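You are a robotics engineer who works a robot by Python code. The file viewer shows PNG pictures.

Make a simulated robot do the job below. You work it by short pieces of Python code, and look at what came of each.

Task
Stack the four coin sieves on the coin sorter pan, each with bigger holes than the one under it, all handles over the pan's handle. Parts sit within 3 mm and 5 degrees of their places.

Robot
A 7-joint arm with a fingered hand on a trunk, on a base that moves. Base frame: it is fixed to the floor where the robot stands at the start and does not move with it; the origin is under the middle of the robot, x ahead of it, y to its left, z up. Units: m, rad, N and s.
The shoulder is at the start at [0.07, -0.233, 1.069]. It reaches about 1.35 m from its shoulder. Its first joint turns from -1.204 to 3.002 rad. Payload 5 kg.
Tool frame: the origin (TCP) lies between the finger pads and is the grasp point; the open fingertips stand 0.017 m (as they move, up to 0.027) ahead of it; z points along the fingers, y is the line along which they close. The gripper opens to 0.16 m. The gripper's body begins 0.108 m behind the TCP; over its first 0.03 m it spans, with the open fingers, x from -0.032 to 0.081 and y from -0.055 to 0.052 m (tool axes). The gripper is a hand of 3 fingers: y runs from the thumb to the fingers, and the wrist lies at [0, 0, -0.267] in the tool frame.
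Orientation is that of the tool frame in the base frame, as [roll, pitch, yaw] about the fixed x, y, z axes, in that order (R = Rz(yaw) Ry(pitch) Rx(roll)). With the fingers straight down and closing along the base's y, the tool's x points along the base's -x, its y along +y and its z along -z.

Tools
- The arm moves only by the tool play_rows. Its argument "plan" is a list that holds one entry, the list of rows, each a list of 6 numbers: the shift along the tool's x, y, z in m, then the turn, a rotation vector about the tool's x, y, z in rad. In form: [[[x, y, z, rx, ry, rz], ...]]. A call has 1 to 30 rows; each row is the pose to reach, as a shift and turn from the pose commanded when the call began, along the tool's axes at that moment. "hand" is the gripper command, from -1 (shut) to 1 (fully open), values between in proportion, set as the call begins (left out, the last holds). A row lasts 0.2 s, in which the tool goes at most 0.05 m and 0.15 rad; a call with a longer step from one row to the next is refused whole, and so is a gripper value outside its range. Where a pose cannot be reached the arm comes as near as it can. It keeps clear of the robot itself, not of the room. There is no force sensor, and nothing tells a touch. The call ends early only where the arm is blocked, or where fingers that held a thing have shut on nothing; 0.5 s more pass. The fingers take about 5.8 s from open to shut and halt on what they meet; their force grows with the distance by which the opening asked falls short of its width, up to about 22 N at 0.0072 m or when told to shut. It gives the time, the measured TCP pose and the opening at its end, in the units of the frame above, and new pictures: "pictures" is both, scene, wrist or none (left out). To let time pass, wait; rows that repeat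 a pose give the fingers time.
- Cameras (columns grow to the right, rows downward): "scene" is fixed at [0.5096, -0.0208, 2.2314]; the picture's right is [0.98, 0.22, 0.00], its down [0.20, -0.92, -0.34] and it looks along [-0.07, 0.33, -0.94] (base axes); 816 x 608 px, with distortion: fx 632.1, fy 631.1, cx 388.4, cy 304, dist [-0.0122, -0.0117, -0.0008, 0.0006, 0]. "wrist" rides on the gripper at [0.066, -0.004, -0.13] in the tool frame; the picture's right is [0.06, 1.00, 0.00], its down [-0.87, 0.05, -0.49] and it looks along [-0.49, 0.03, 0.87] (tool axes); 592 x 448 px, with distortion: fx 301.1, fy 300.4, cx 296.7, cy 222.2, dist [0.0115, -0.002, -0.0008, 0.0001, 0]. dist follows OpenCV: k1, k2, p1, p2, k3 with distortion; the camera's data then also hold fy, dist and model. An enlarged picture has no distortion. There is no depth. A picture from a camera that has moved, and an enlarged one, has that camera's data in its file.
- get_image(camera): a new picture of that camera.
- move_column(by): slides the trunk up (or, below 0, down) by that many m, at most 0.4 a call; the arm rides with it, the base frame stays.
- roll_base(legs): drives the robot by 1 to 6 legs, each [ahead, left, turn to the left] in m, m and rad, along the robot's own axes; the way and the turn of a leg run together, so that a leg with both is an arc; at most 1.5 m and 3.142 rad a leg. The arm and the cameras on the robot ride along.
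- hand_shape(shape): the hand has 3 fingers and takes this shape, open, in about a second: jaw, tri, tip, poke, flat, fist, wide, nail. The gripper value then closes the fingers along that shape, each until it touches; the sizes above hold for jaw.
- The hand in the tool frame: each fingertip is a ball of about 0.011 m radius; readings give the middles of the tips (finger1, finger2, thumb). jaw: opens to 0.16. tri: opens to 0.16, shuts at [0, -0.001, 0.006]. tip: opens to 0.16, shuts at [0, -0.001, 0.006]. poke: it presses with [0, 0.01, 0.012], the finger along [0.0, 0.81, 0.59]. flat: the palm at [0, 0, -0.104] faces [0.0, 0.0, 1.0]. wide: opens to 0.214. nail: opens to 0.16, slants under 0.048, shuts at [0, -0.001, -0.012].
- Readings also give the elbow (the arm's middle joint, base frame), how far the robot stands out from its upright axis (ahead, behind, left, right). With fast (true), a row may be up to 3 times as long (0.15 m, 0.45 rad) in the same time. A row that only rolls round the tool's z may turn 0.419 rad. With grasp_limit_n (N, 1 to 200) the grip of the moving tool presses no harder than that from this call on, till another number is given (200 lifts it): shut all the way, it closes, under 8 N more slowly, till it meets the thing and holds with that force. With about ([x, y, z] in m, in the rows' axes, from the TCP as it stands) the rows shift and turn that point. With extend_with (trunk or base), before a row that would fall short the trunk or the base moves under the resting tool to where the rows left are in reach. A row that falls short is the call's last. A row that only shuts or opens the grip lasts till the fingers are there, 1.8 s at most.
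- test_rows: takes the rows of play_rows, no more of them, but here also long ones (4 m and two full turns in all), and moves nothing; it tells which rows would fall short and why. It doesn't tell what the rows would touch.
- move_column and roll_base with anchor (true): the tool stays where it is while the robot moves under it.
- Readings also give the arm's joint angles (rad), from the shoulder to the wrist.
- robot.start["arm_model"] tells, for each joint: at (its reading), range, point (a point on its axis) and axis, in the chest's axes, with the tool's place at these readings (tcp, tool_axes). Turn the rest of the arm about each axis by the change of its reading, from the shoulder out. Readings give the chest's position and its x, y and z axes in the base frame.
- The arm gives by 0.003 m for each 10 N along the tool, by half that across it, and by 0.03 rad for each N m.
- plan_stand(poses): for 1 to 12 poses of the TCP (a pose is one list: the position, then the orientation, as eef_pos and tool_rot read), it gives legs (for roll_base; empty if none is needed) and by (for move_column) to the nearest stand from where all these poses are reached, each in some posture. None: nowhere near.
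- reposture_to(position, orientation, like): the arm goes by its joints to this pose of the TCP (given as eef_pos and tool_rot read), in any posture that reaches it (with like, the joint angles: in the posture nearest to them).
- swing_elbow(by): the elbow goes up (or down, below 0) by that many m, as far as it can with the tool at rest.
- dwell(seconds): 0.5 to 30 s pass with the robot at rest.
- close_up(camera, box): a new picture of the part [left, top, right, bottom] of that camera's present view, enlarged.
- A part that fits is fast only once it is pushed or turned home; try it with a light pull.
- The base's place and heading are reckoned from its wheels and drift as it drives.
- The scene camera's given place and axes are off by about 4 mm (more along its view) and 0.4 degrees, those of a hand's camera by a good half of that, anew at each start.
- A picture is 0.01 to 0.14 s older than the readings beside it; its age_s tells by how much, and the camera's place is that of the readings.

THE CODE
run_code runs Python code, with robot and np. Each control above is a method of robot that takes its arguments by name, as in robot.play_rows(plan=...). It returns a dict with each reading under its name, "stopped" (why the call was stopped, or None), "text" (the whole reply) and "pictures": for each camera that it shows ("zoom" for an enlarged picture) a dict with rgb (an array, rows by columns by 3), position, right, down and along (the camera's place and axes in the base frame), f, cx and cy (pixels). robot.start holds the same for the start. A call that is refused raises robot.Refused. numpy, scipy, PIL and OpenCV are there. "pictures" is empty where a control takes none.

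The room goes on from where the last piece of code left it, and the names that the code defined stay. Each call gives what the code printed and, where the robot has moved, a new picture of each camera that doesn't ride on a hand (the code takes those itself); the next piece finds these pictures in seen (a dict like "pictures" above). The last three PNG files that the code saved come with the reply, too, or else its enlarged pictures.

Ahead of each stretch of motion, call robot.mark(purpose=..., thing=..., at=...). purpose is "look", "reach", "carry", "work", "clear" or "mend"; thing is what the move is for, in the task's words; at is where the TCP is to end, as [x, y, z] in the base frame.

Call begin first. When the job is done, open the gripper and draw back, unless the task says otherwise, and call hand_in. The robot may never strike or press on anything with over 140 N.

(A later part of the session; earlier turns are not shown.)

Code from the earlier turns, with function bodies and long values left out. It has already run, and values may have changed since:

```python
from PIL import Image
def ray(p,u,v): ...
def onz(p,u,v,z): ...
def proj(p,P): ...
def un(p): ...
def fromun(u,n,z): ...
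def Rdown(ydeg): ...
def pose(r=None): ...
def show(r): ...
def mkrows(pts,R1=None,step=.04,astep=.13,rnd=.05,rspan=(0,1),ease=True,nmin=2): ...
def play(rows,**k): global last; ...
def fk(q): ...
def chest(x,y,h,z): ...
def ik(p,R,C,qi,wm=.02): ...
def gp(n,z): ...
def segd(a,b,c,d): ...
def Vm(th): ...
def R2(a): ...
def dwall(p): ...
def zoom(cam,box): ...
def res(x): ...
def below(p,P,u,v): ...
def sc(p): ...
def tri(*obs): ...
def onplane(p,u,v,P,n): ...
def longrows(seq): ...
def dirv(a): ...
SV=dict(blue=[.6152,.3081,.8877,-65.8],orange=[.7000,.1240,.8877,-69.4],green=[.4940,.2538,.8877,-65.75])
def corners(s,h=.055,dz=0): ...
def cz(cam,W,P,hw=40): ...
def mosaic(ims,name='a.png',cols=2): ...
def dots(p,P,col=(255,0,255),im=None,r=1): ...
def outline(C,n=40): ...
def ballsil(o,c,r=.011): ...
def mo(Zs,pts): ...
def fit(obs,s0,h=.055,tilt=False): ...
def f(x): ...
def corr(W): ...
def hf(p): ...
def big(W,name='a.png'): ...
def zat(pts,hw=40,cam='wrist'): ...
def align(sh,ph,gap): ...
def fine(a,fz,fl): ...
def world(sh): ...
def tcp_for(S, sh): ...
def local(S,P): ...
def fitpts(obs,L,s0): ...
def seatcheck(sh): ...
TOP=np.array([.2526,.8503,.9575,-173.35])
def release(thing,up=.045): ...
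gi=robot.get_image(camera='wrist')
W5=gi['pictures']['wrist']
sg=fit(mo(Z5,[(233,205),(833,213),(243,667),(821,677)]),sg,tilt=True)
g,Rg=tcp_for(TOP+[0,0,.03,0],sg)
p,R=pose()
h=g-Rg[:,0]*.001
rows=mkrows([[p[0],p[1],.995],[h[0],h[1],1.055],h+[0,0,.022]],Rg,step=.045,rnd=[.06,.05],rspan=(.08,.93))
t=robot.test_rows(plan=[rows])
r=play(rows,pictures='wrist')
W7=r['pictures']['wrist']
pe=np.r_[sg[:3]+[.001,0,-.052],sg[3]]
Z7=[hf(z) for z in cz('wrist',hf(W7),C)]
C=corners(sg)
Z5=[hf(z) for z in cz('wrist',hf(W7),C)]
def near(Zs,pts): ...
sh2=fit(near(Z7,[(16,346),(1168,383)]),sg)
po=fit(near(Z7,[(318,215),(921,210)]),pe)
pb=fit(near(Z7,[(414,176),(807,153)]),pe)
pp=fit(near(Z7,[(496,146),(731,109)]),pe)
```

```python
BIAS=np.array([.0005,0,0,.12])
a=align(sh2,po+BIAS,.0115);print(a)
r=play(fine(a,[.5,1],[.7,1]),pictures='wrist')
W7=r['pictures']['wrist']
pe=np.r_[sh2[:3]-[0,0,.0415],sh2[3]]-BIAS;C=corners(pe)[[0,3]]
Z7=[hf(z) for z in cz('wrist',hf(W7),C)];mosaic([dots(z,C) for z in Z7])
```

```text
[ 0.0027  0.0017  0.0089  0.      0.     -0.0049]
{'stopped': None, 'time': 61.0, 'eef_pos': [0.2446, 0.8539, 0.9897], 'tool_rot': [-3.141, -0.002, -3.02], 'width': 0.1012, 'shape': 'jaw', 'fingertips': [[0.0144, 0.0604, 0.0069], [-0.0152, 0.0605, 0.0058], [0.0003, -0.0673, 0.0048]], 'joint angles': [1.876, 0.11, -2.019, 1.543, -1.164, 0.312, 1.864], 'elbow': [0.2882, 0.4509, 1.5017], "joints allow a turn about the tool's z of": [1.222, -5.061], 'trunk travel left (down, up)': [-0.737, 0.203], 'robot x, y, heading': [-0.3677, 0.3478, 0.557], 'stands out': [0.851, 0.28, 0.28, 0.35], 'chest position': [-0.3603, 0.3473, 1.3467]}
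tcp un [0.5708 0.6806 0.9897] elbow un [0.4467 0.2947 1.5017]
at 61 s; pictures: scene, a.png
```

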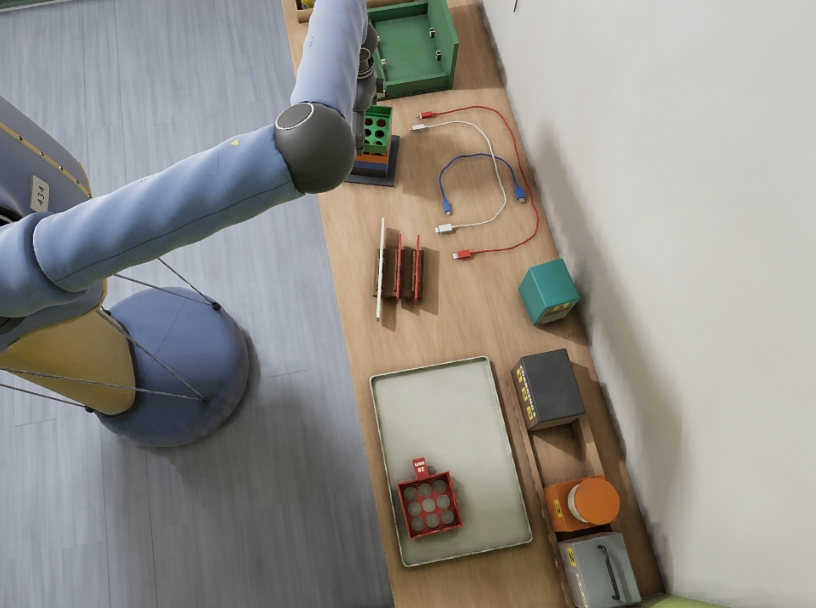

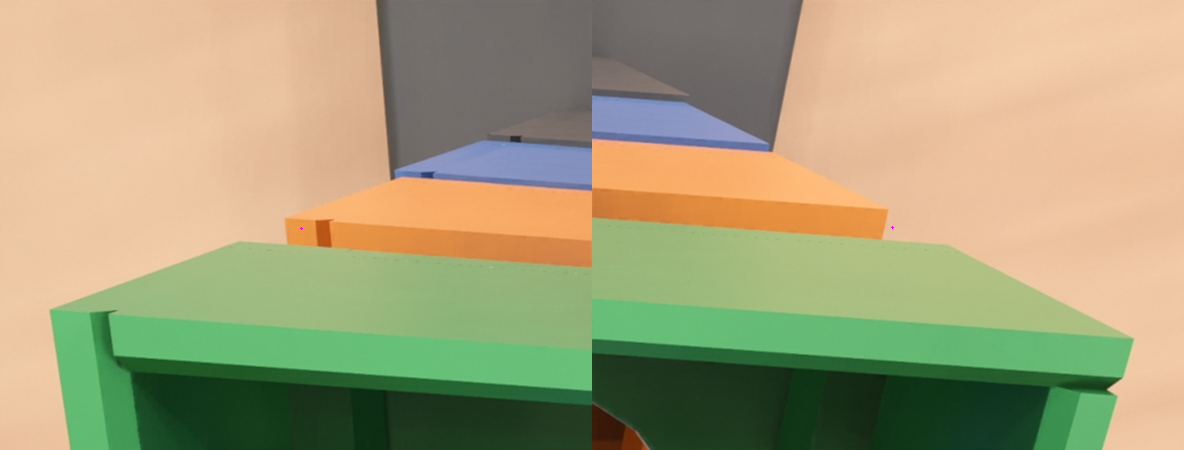

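```python
sh2=fit(near(Z7,[(51,310),(1133,339)]),sg)
po=fit(near(Z7,[(285,218),(888,210)]),pe);print(po-sh2)
a=align(sh2,po+BIAS,-.0005);print(a)
r=play(fine(a,[.15,.5,.85,1],[1,1,1,1]),pictures='wrist')
seatcheck(sh2)
```

```text
fit [-0.0088  0.003   0.0068 -0.5648] res px [ 0. -0.  0.  0.]
fit [-0.0084  0.0035 -0.0343 -0.4263] res px [-0.  0.  0. -0.]
[ 0.0004  0.0005 -0.0411  0.1384]
[ 0.0009 -0.0006  0.0116  0.      0.     -0.0045]
{'stopped': None, 'time': 62.2, 'eef_pos': [0.2449, 0.8528, 0.9801], 'tool_rot': [3.141, -0.004, -3.01], 'width': 0.1012, 'shape': 'jaw', 'fingertips': [[0.0144, 0.0604, 0.0069], [-0.0152, 0.0605, 0.0058], [0.0003, -0.0673, 0.0048]], 'joint angles': [1.862, 0.112, -2.023, 1.546, -1.157, 0.298, 1.857], 'elbow': [0.2912, 0.4506, 1.4934], "joints allow a turn about the tool's z of": [1.222, -5.061], 'trunk travel left (down, up)': [-0.737, 0.203], 'robot x, y, heading': [-0.3677, 0.3478, 0.557], 'stands out': [0.849, 0.28, 0.28, 0.351], 'chest position': [-0.3604, 0.3473, 1.3467]}
tcp un [0.5706 0.6795 0.9801] elbow un [0.4493 0.2932 1.4934]
at 62 s; pictures: scene, a.png, b.png
```

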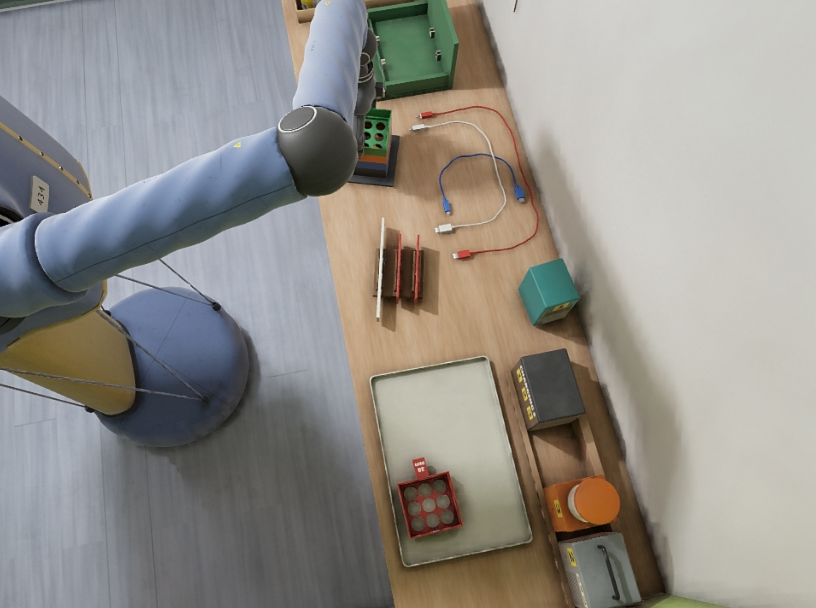

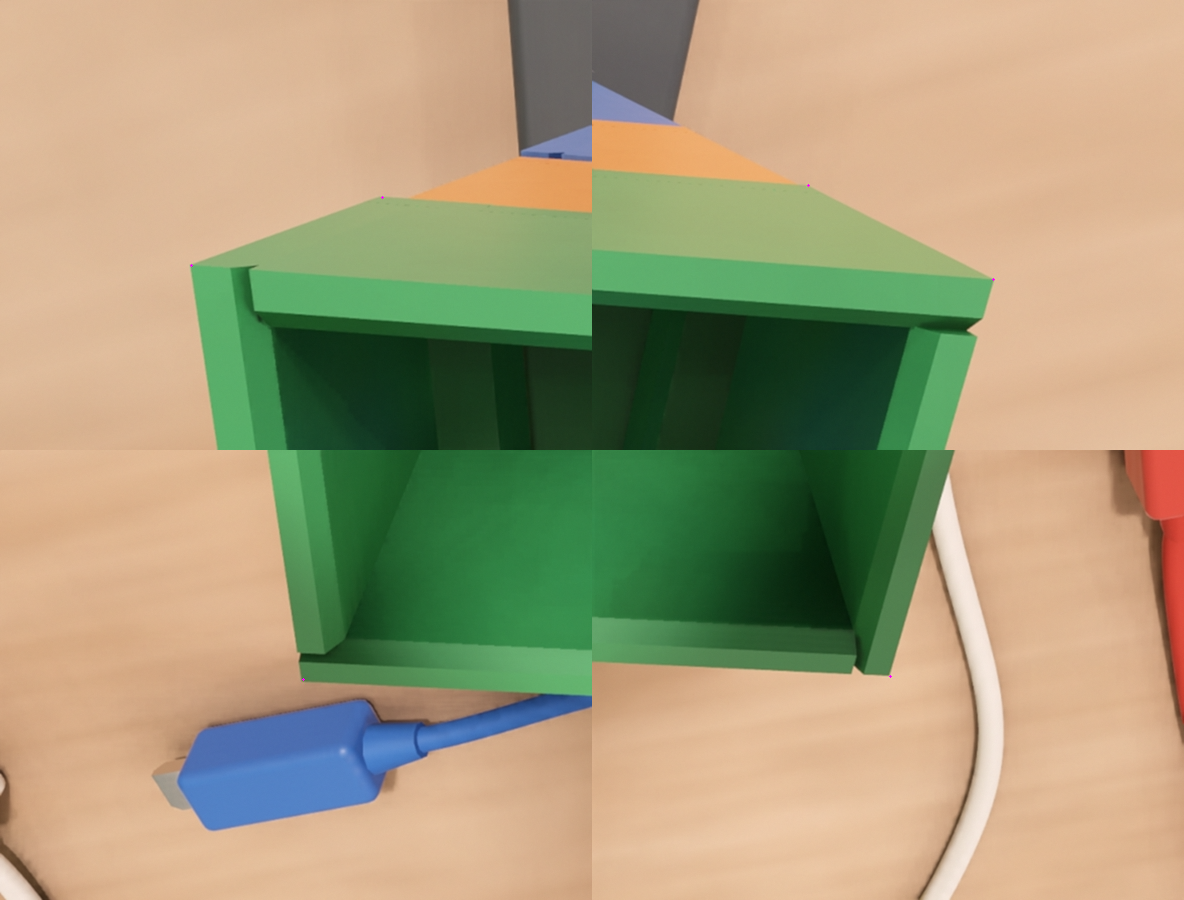

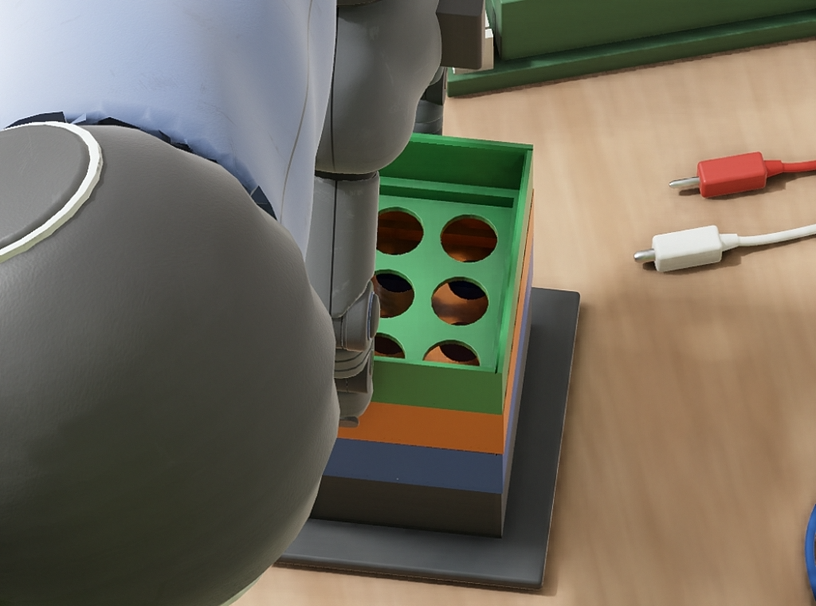

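```python
T3=world(sh2);print(T3);TOP=np.array([.2528,.8508,.9872,-173.2])
OPEN=.65;release('the 24 mm coin sieve')
GS=np.array([-.008,.0028,.007,0.])
g,Rg=tcp_for(SV['red'],GS);p,R=pose();print(g)
robot.mark(purpose='reach',thing='the 28 mm coin sieve',at=[float(a) for a in g])
rows=mkrows([p+(g-p)*[.1,.1,0]+[0,0,.02],[g[0],g[1],.975],g+[0,0,.045]],Rg,step=.047,rnd=[.04,.06],rspan=(.06,.96));print(len(rows))
t=robot.test_rows(plan=[rows]);print(t['text']);assert 'every row' in t['text']
r=play(rows,pictures='wrist')
W3=r['pictures']['wrist'];big(W3)
pe=GS-[0,0,.045,0];C=corners(pe);Z3=[hf(z) for z in cz('wrist',hf(W3),C)];mosaic([dots(z,C) for z in Z3],'b.png')
zs=zoom('scene',[315,95,420,195]);Image.fromarray(zs['rgb']).save('c.png')
```

```text
[   0.254     0.851     0.9869 -173.0251]
{'stopped': None, 'time': 65.3, 'eef_pos': [0.2419, 0.8536, 1.026], 'tool_rot': [3.141, -0.004, -3.01], 'width': 0.1315, 'shape': 'jaw', 'fingertips': [[0.0153, 0.0764, 0.0076], [-0.0149, 0.076, 0.007], [-0.0016, -0.0781, 0.0046]], 'joint angles': [1.913, 0.115, -2.002, 1.552, -1.185, 0.346, 1.857], 'elbow': [0.2831, 0.4442, 1.5233], "joints allow a turn about the tool's z of": [1.222, -5.061], 'trunk travel left (down, up)': [-0.737, 0.203], 'robot x, y, heading': [-0.3677, 0.3478, 0.557], 'stands out': [0.849, 0.28, 0.28, 0.352], 'chest position': [-0.3607, 0.3484, 1.3461]}
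tcp un [0.5682 0.6814 1.026 ] elbow un [0.4393 0.2906 1.5233]
[0.5837 0.0775 0.8838]
21
every row is in reach
fingertips at the last pose, as now bent (base frame): [[0.647, 0.125, 0.923], [0.66, 0.098, 0.923], [0.516, 0.042, 0.924]]
{'stopped': None, 'time': 70.5, 'eef_pos': [0.5867, 0.0767, 0.9297], 'tool_rot': [3.14, 0.003, 2.041], 'width': 0.1316, 'shape': 'jaw', 'fingertips': [[0.0153, 0.0764, 0.0076], [-0.0149, 0.076, 0.007], [-0.0016, -0.0781, 0.0046]], 'joint angles': [2.04, 1.276, -2.311, 1.559, -1.279, 0.126, 1.913], 'elbow': [0.2474, -0.1665, 1.4107], "joints allow a turn about the tool's z of": [1.047, -4.887], 'trunk travel left (down, up)': [-0.737, 0.203], 'robot x, y, heading': [-0.3677, 0.3478, 0.557], 'stands out': [0.762, 0.28, 0.28, 0.853], 'chest position': [-0.3588, 0.3427, 1.3471]}
tcp un [ 0.5672 -0.1686  0.9297] elbow un [ 0.1583 -0.2527  1.4107]
at 70 s; pictures: scene, a.png, b.png, c.png
```

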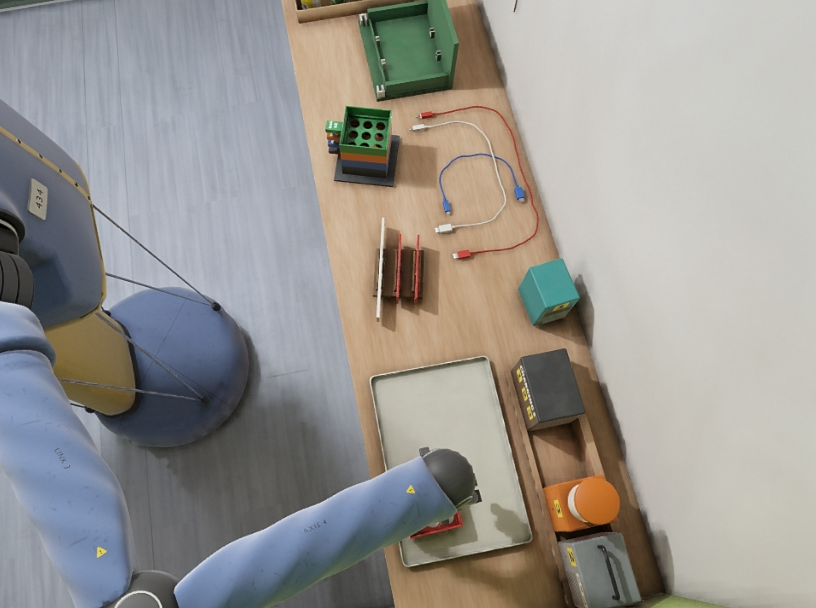

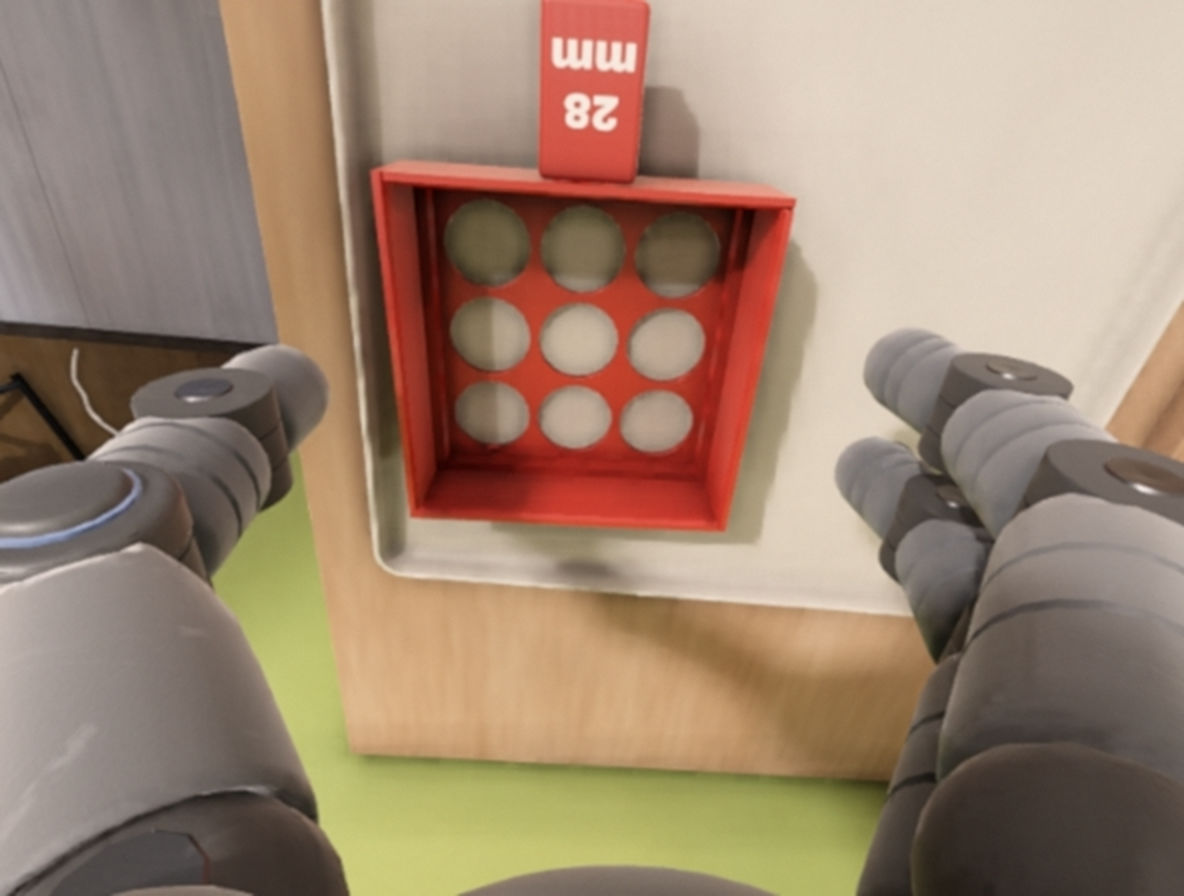

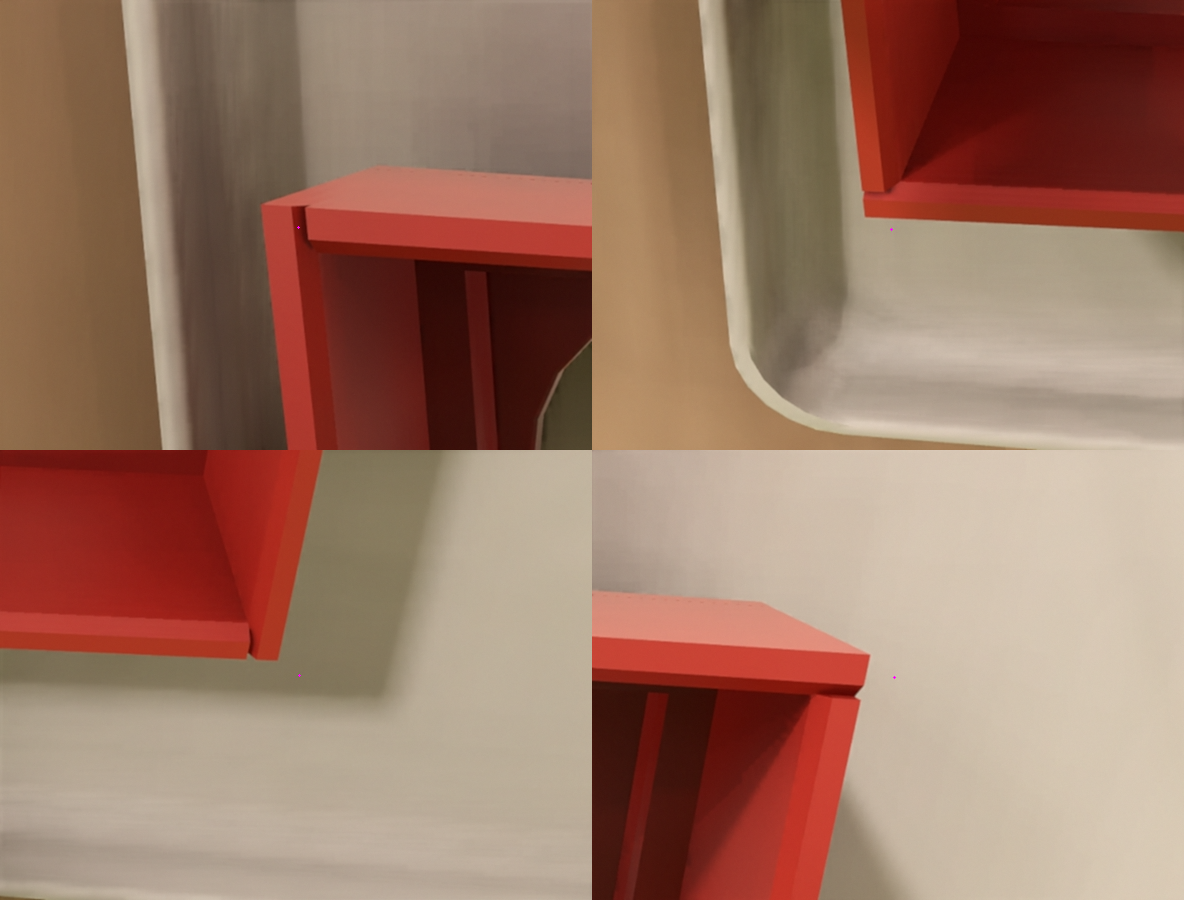

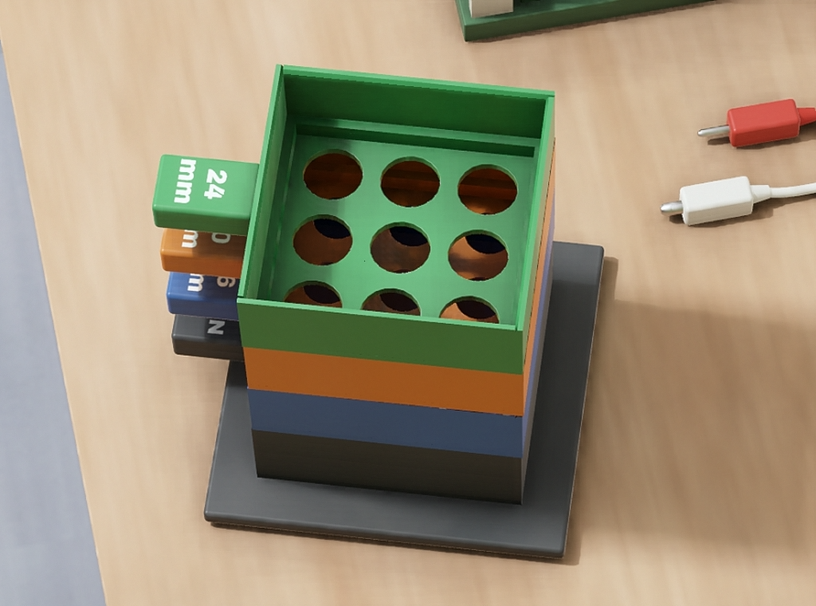

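```python
sg=fit(mo(Z3,[(262,204),(865,216),(277,660),(870,655)]),pe,tilt=True);print(world(sg))
a=align(GS,sg,-.03);print(a)
r=play(fine(a,[.15,.42,.7,.9,1],[.4,.85,1,1,1]))
assert not r['stopped']
r=play([[0,0,0,0,0,0]],hand=-1,grasp_limit_n=12,pictures='wrist')
W4=r['pictures']['wrist'];big(W4);C=corners(GS);Z4=[hf(z) for z in cz('wrist',hf(W4),C)];mosaic([dots(z,C) for z in Z4],'b.png')
```

```text
fit [-0.0066  0.0049 -0.0379 -0.0537  0.0052 -0.0057] res px [-0.1 -0.3  0.2  0.1  0.1 -0.  -0.1  0.2]
[  0.5854   0.0685   0.8919 116.887 ]
[ 0.0014 -0.0021  0.0449  0.      0.      0.0009]
{'stopped': None, 'time': 71.9, 'eef_pos': [0.5818, 0.0773, 0.8843], 'tool_rot': [3.14, 0.003, 2.041], 'width': 0.1316, 'shape': 'jaw', 'fingertips': [[0.0153, 0.0764, 0.0076], [-0.0149, 0.076, 0.007], [-0.0016, -0.0781, 0.0046]], 'joint angles': [1.902, 1.285, -2.224, 1.548, -1.236, 0.089, 1.909], 'elbow': [0.2543, -0.1669, 1.3863], "joints allow a turn about the tool's z of": [1.047, -4.887], 'trunk travel left (down, up)': [-0.737, 0.203], 'robot x, y, heading': [-0.3677, 0.3478, 0.557], 'stands out': [0.759, 0.28, 0.28, 0.853], 'chest position': [-0.3602, 0.342, 1.3456]}
tcp un [ 0.5629 -0.166   0.8843] elbow un [ 0.1644 -0.2559  1.3863]
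{'stopped': None, 'time': 73.8, 'eef_pos': [0.5822, 0.078, 0.884], 'tool_rot': [3.141, 0.003, 2.041], 'width': 0.1016, 'shape': 'jaw', 'fingertips': [[0.0147, 0.06, 0.0061], [-0.0151, 0.0593, 0.0056], [0.0005, -0.067, 0.0051]], 'joint angles': [1.902, 1.283, -2.224, 1.545, -1.236, 0.091, 1.909], 'elbow': [0.2516, -0.1663, 1.3881], "joints allow a turn about the tool's z of": [1.047, -4.887], 'trunk travel left (down, up)': [-0.737, 0.203], 'robot x, y, heading': [-0.3677, 0.3478, 0.557], 'stands out': [0.755, 0.28, 0.28, 0.852], 'chest position': [-0.3602, 0.342, 1.3456]}
tcp un [ 0.5636 -0.1655  0.884 ] elbow un [ 0.1622 -0.2543  1.3881]
at 74 s; pictures: scene, a.png, b.png
```

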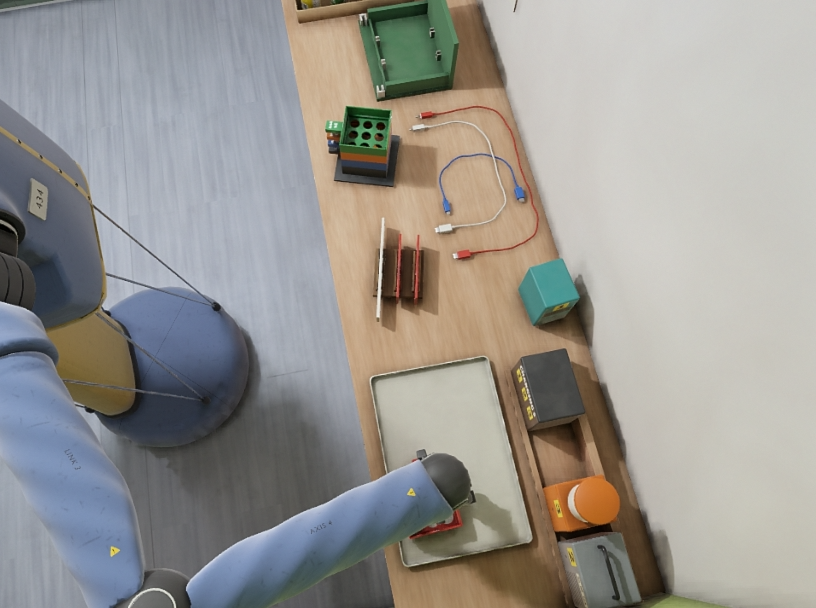

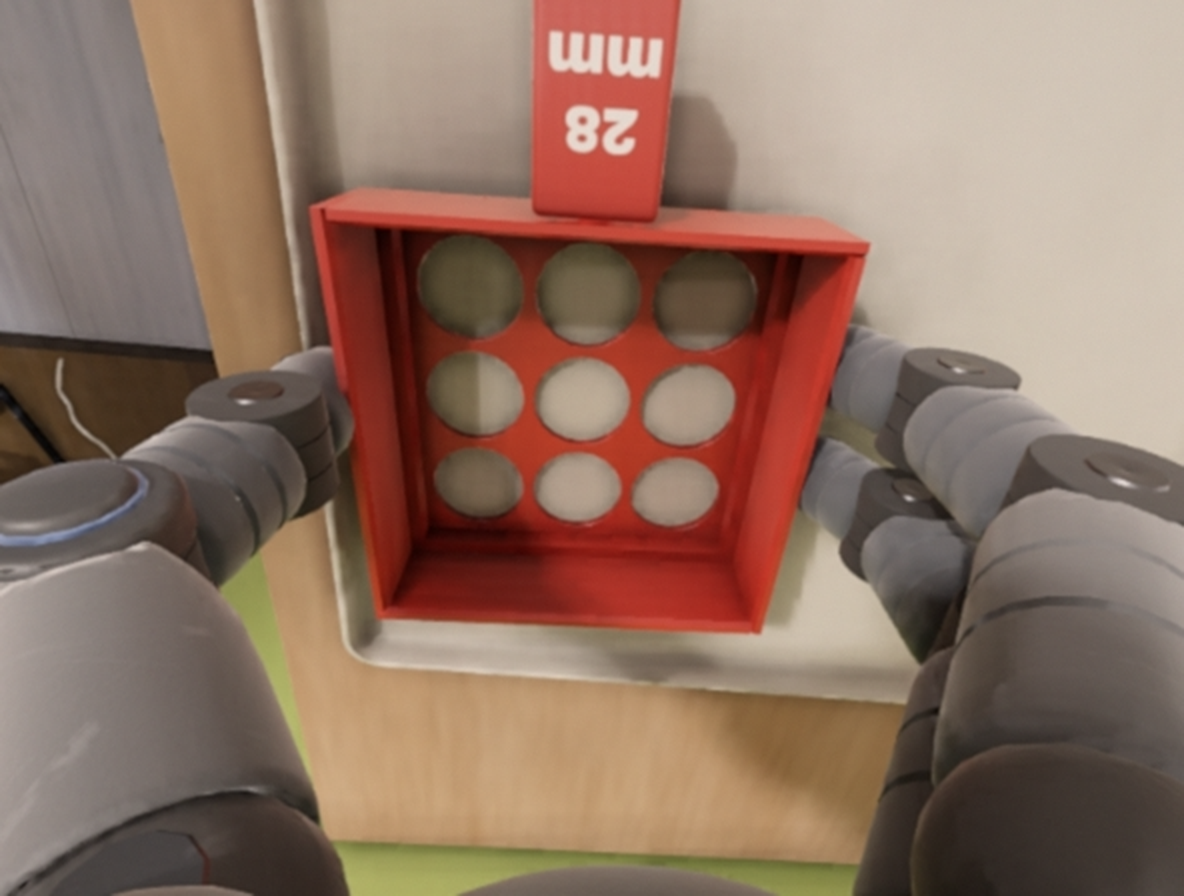

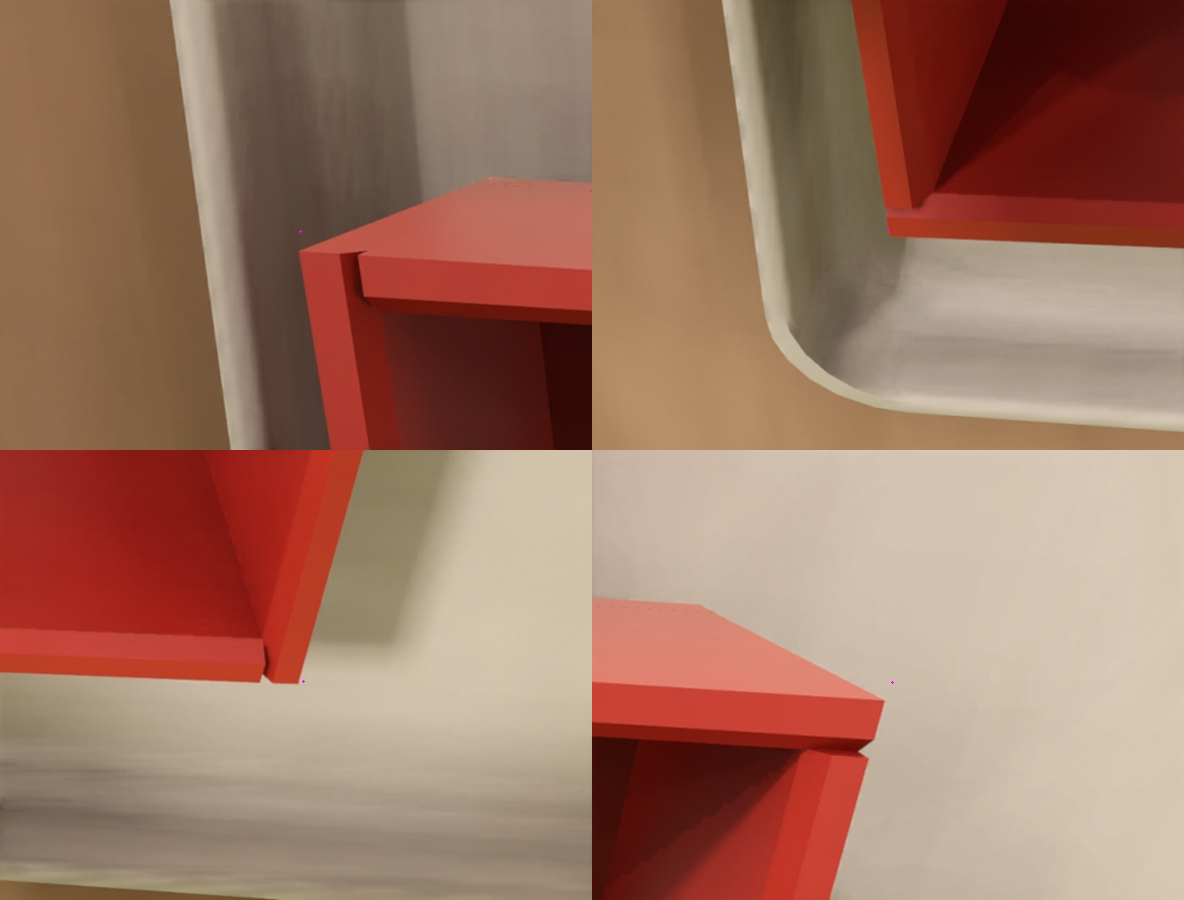

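```python
sg=fit(mo(Z4,[(300,251),(891,235),(298,684),(885,701)]),GS,tilt=True)
g,Rg=tcp_for(TOP+[0,0,.03,0],sg);print(g)
robot.mark(purpose='carry',thing='the 28 mm coin sieve',at=[float(a) for a in g])
p,R=pose();h=g
rows=mkrows([[p[0],p[1],.975],[h[0],h[1],1.085],h+[0,0,.02]],Rg,step=.046,rnd=[.06,.05],rspan=(.08,.93));print(len(rows))
t=robot.test_rows(plan=[rows]);print(t['text']);assert 'every row' in t['text']
r=play(rows,pictures='wrist')
W7=r['pictures']['wrist'];big(W7)
pe=np.r_[sg[:3]+[0,0,-.05],sg[3]];C=corners(pe)[[0,3]]
Z7=[hf(z) for z in cz('wrist',hf(W7),C)];mosaic([dots(z,C) for z in Z7],'b.png')
C=corners(sg);Z5=[hf(z) for z in cz('wrist',hf(W7),C)];mosaic([dots(z,C) for z in Z5],'c.png')
```

```text
fit [-0.009   0.0029  0.0068 -0.009   0.0023 -0.0056] res px [ 0.1  0.4 -0.5 -0.2  0.1 -0.   0.1 -0.2]
[0.2435 0.8526 1.0104]
23
every row is in reach
fingertips at the last pose, as now bent (base frame): [[0.224, 0.91, 1.027], [0.254, 0.914, 1.027], [0.254, 0.786, 1.027]]
{'stopped': None, 'time': 79.5, 'eef_pos': [0.2475, 0.8523, 1.0318], 'tool_rot': [3.141, 0.003, -3.023], 'width': 0.1012, 'shape': 'jaw', 'fingertips': [[0.0147, 0.06, 0.0061], [-0.0151, 0.0593, 0.0056], [0.0005, -0.067, 0.0051]], 'joint angles': [1.913, 0.122, -1.99, 1.55, -1.203, 0.339, 1.861], 'elbow': [0.2872, 0.4372, 1.5251], "joints allow a turn about the tool's z of": [1.222, -5.061], 'trunk travel left (down, up)': [-0.737, 0.203], 'robot x, y, heading': [-0.3677, 0.3478, 0.557], 'stands out': [0.853, 0.28, 0.28, 0.356], 'chest position': [-0.3603, 0.3481, 1.3466]}
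tcp un [0.5728 0.6779 1.0318] elbow un [0.4402 0.2826 1.5251]
at 80 s; pictures: scene, a.png, b.png, c.png
```

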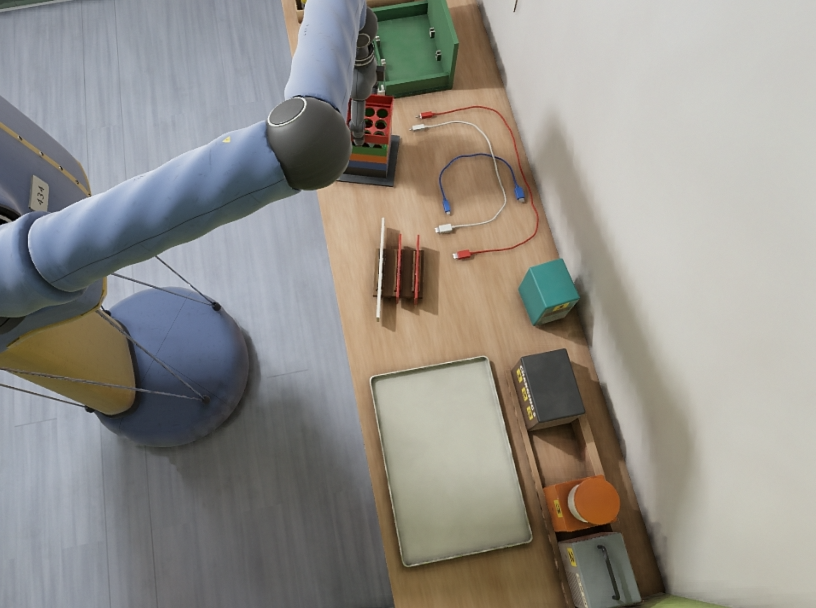

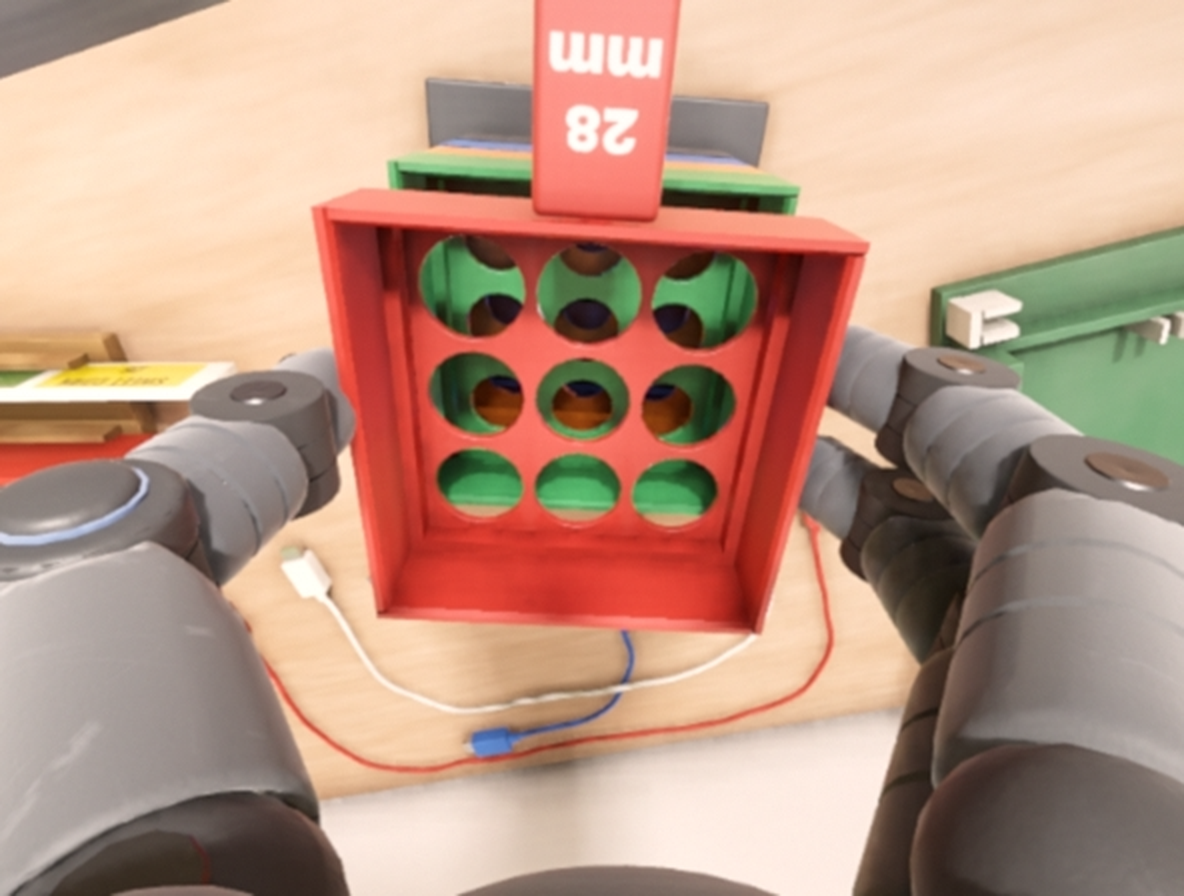

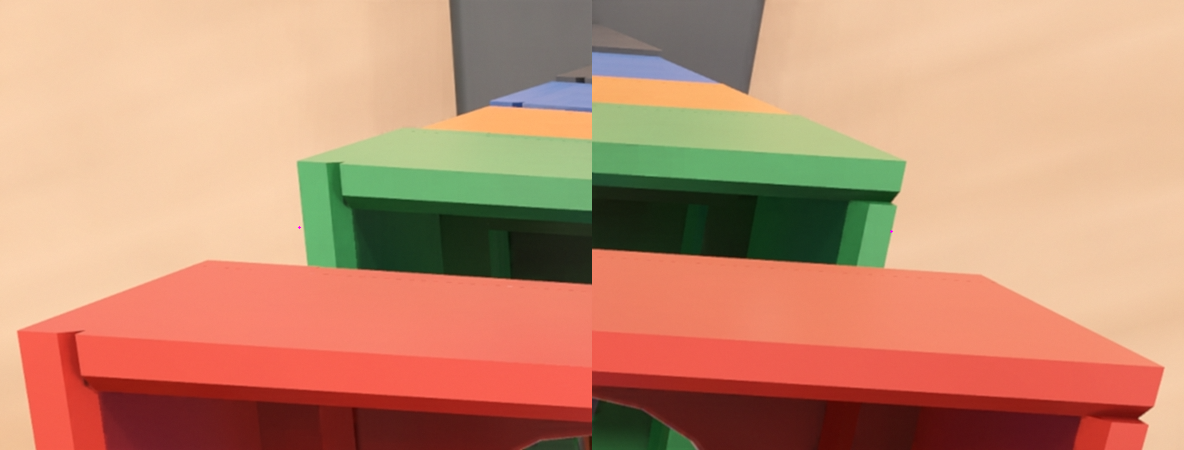

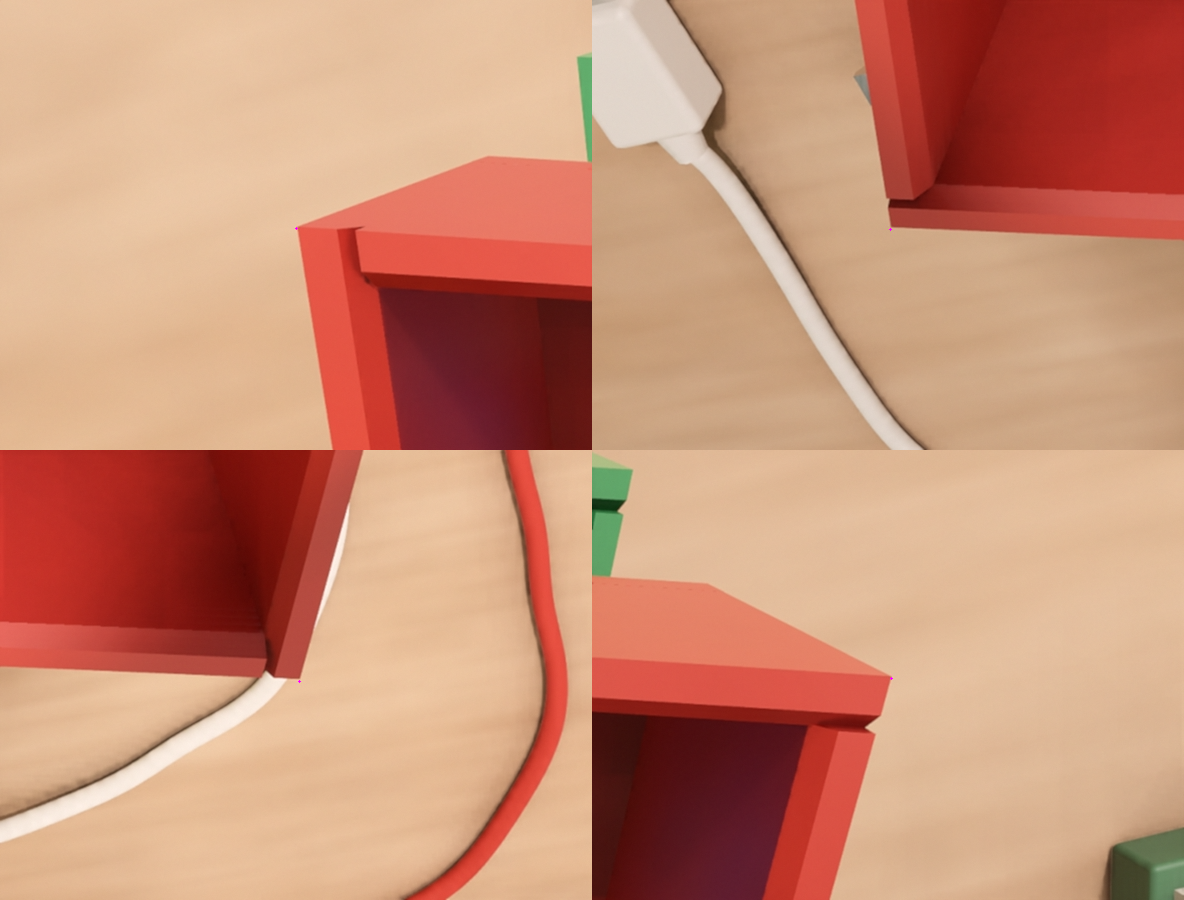

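```python
sh2=fit(near(Z7,[(20,330),(1163,367)]),sg)
po=fit(near(Z7,[(298,161),(905,162)]),pe)
pp=fit(near(Z7,[(556,77),(662,51)]),pe);print(po-sh2,pp-po)
a=align(sh2,po,.0115);print(a)
r=play(fine(a,[.5,1],[.7,1]),pictures='wrist')
W7=r['pictures']['wrist']
pe=np.r_[sh2[:3]-[0,0,.0415],sh2[3]];C=corners(pe)[[0,3]]
Z7=[hf(z) for z in cz('wrist',hf(W7),C)];mosaic([dots(z,C) for z in Z7])
```

```text
fit [-0.0089  0.0028  0.0064 -0.0224] res px [0. 0. 0. 0.]
fit [-0.0045  0.0025 -0.0438  0.1715] res px [ 0.  0. -0.  0.]
fit [-0.0035  0.002  -0.1339  0.0062] res px [-0.  0.  0.  0.]
[ 0.0044 -0.0003 -0.0503  0.1939] [ 0.0011 -0.0005 -0.0901 -0.1653]
[ 0.0044  0.0002  0.0088  0.      0.     -0.0034]
{'stopped': None, 'time': 80.4, 'eef_pos': [0.2421, 0.853, 1.0234], 'tool_rot': [3.141, 0.003, -3.023], 'width': 0.1012, 'shape': 'jaw', 'fingertips': [[0.0147, 0.06, 0.0061], [-0.0151, 0.0593, 0.0056], [0.0005, -0.067, 0.0051]], 'joint angles': [1.904, 0.12, -1.99, 1.559, -1.201, 0.326, 1.871], 'elbow': [0.2874, 0.4403, 1.5175], "joints allow a turn about the tool's z of": [1.222, -5.061], 'trunk travel left (down, up)': [-0.737, 0.203], 'robot x, y, heading': [-0.3677, 0.3478, 0.557], 'stands out': [0.849, 0.28, 0.28, 0.354], 'chest position': [-0.3602, 0.3482, 1.3467]}
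tcp un [0.5681 0.6808 1.0234] elbow un [0.4416 0.2853 1.5175]
at 80 s; pictures: scene, a.png
```

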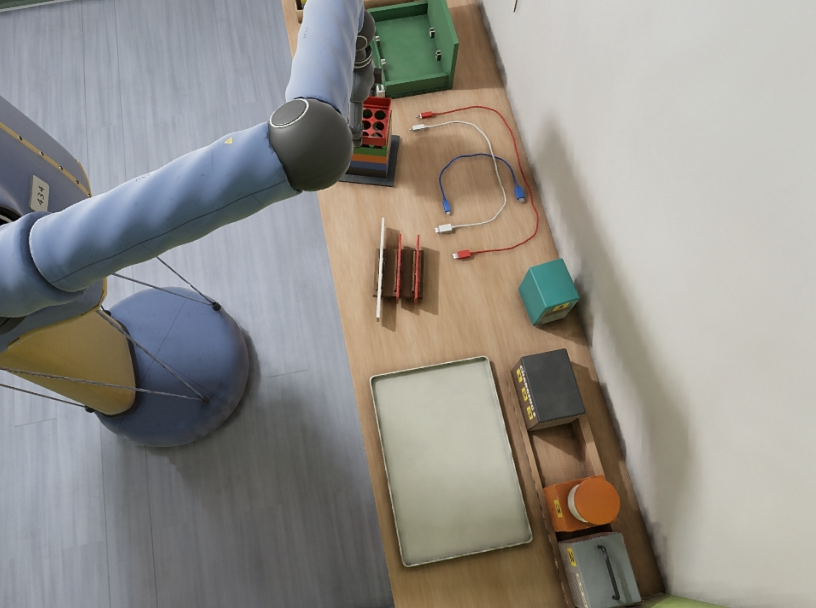

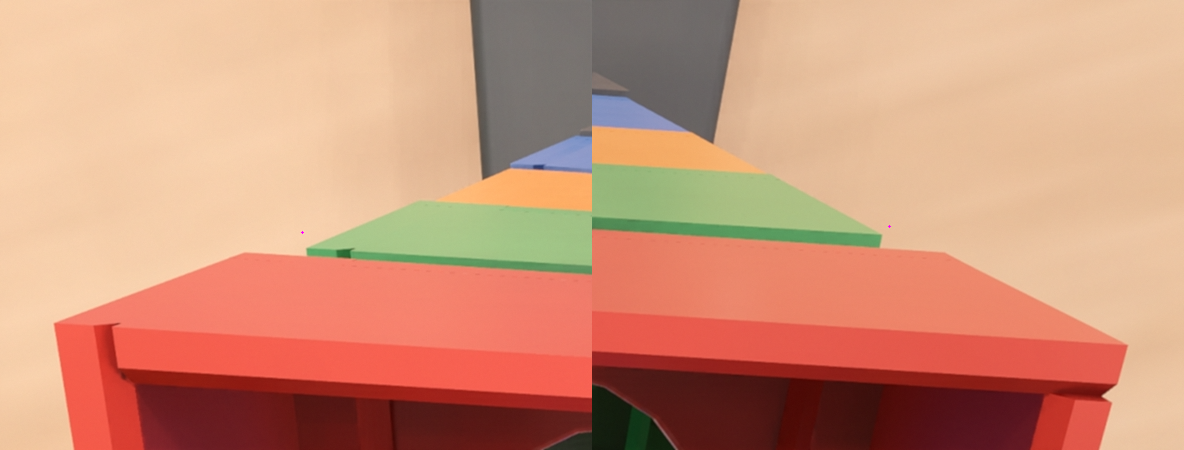

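```python
sh2=fit(near(Z7,[(54,323),(1127,346)]),sg)
po=fit(near(Z7,[(306,248),(882,235)]),pe);print(po-sh2)
a=align(sh2,po+[.0003,-.0002,0,0],-.0005);print(a)
r=play(fine(a,[.15,.5,.85,1],[1,1,1,1]),pictures='wrist')
seatcheck(sh2)
```

```text
fit [-0.0089  0.0028  0.0067 -0.0252] res px [ 0.  0. -0. -0.]
fit [-0.0099  0.0027 -0.0358  0.1782] res px [ 0. -0. -0.  0.]
[-0.0009 -0.0002 -0.0425  0.2034]
[-0.0006  0.0003  0.013   0.      0.     -0.0036]
{'stopped': None, 'time': 81.7, 'eef_pos': [0.2432, 0.8505, 1.0108], 'tool_rot': [3.141, 0.003, -3.023], 'width': 0.1012, 'shape': 'jaw', 'fingertips': [[0.0147, 0.06, 0.0061], [-0.0151, 0.0593, 0.0056], [0.0005, -0.067, 0.0051]], 'joint angles': [1.888, 0.12, -1.993, 1.557, -1.194, 0.311, 1.869], 'elbow': [0.2913, 0.4408, 1.507], "joints allow a turn about the tool's z of": [1.222, -5.061], 'trunk travel left (down, up)': [-0.737, 0.203], 'robot x, y, heading': [-0.3677, 0.3478, 0.557], 'stands out': [0.849, 0.28, 0.28, 0.354], 'chest position': [-0.3603, 0.3481, 1.3467]}
tcp un [0.5681 0.6781 1.0108] elbow un [0.4454 0.2842 1.507 ]
at 82 s; pictures: scene, a.png, b.png
```

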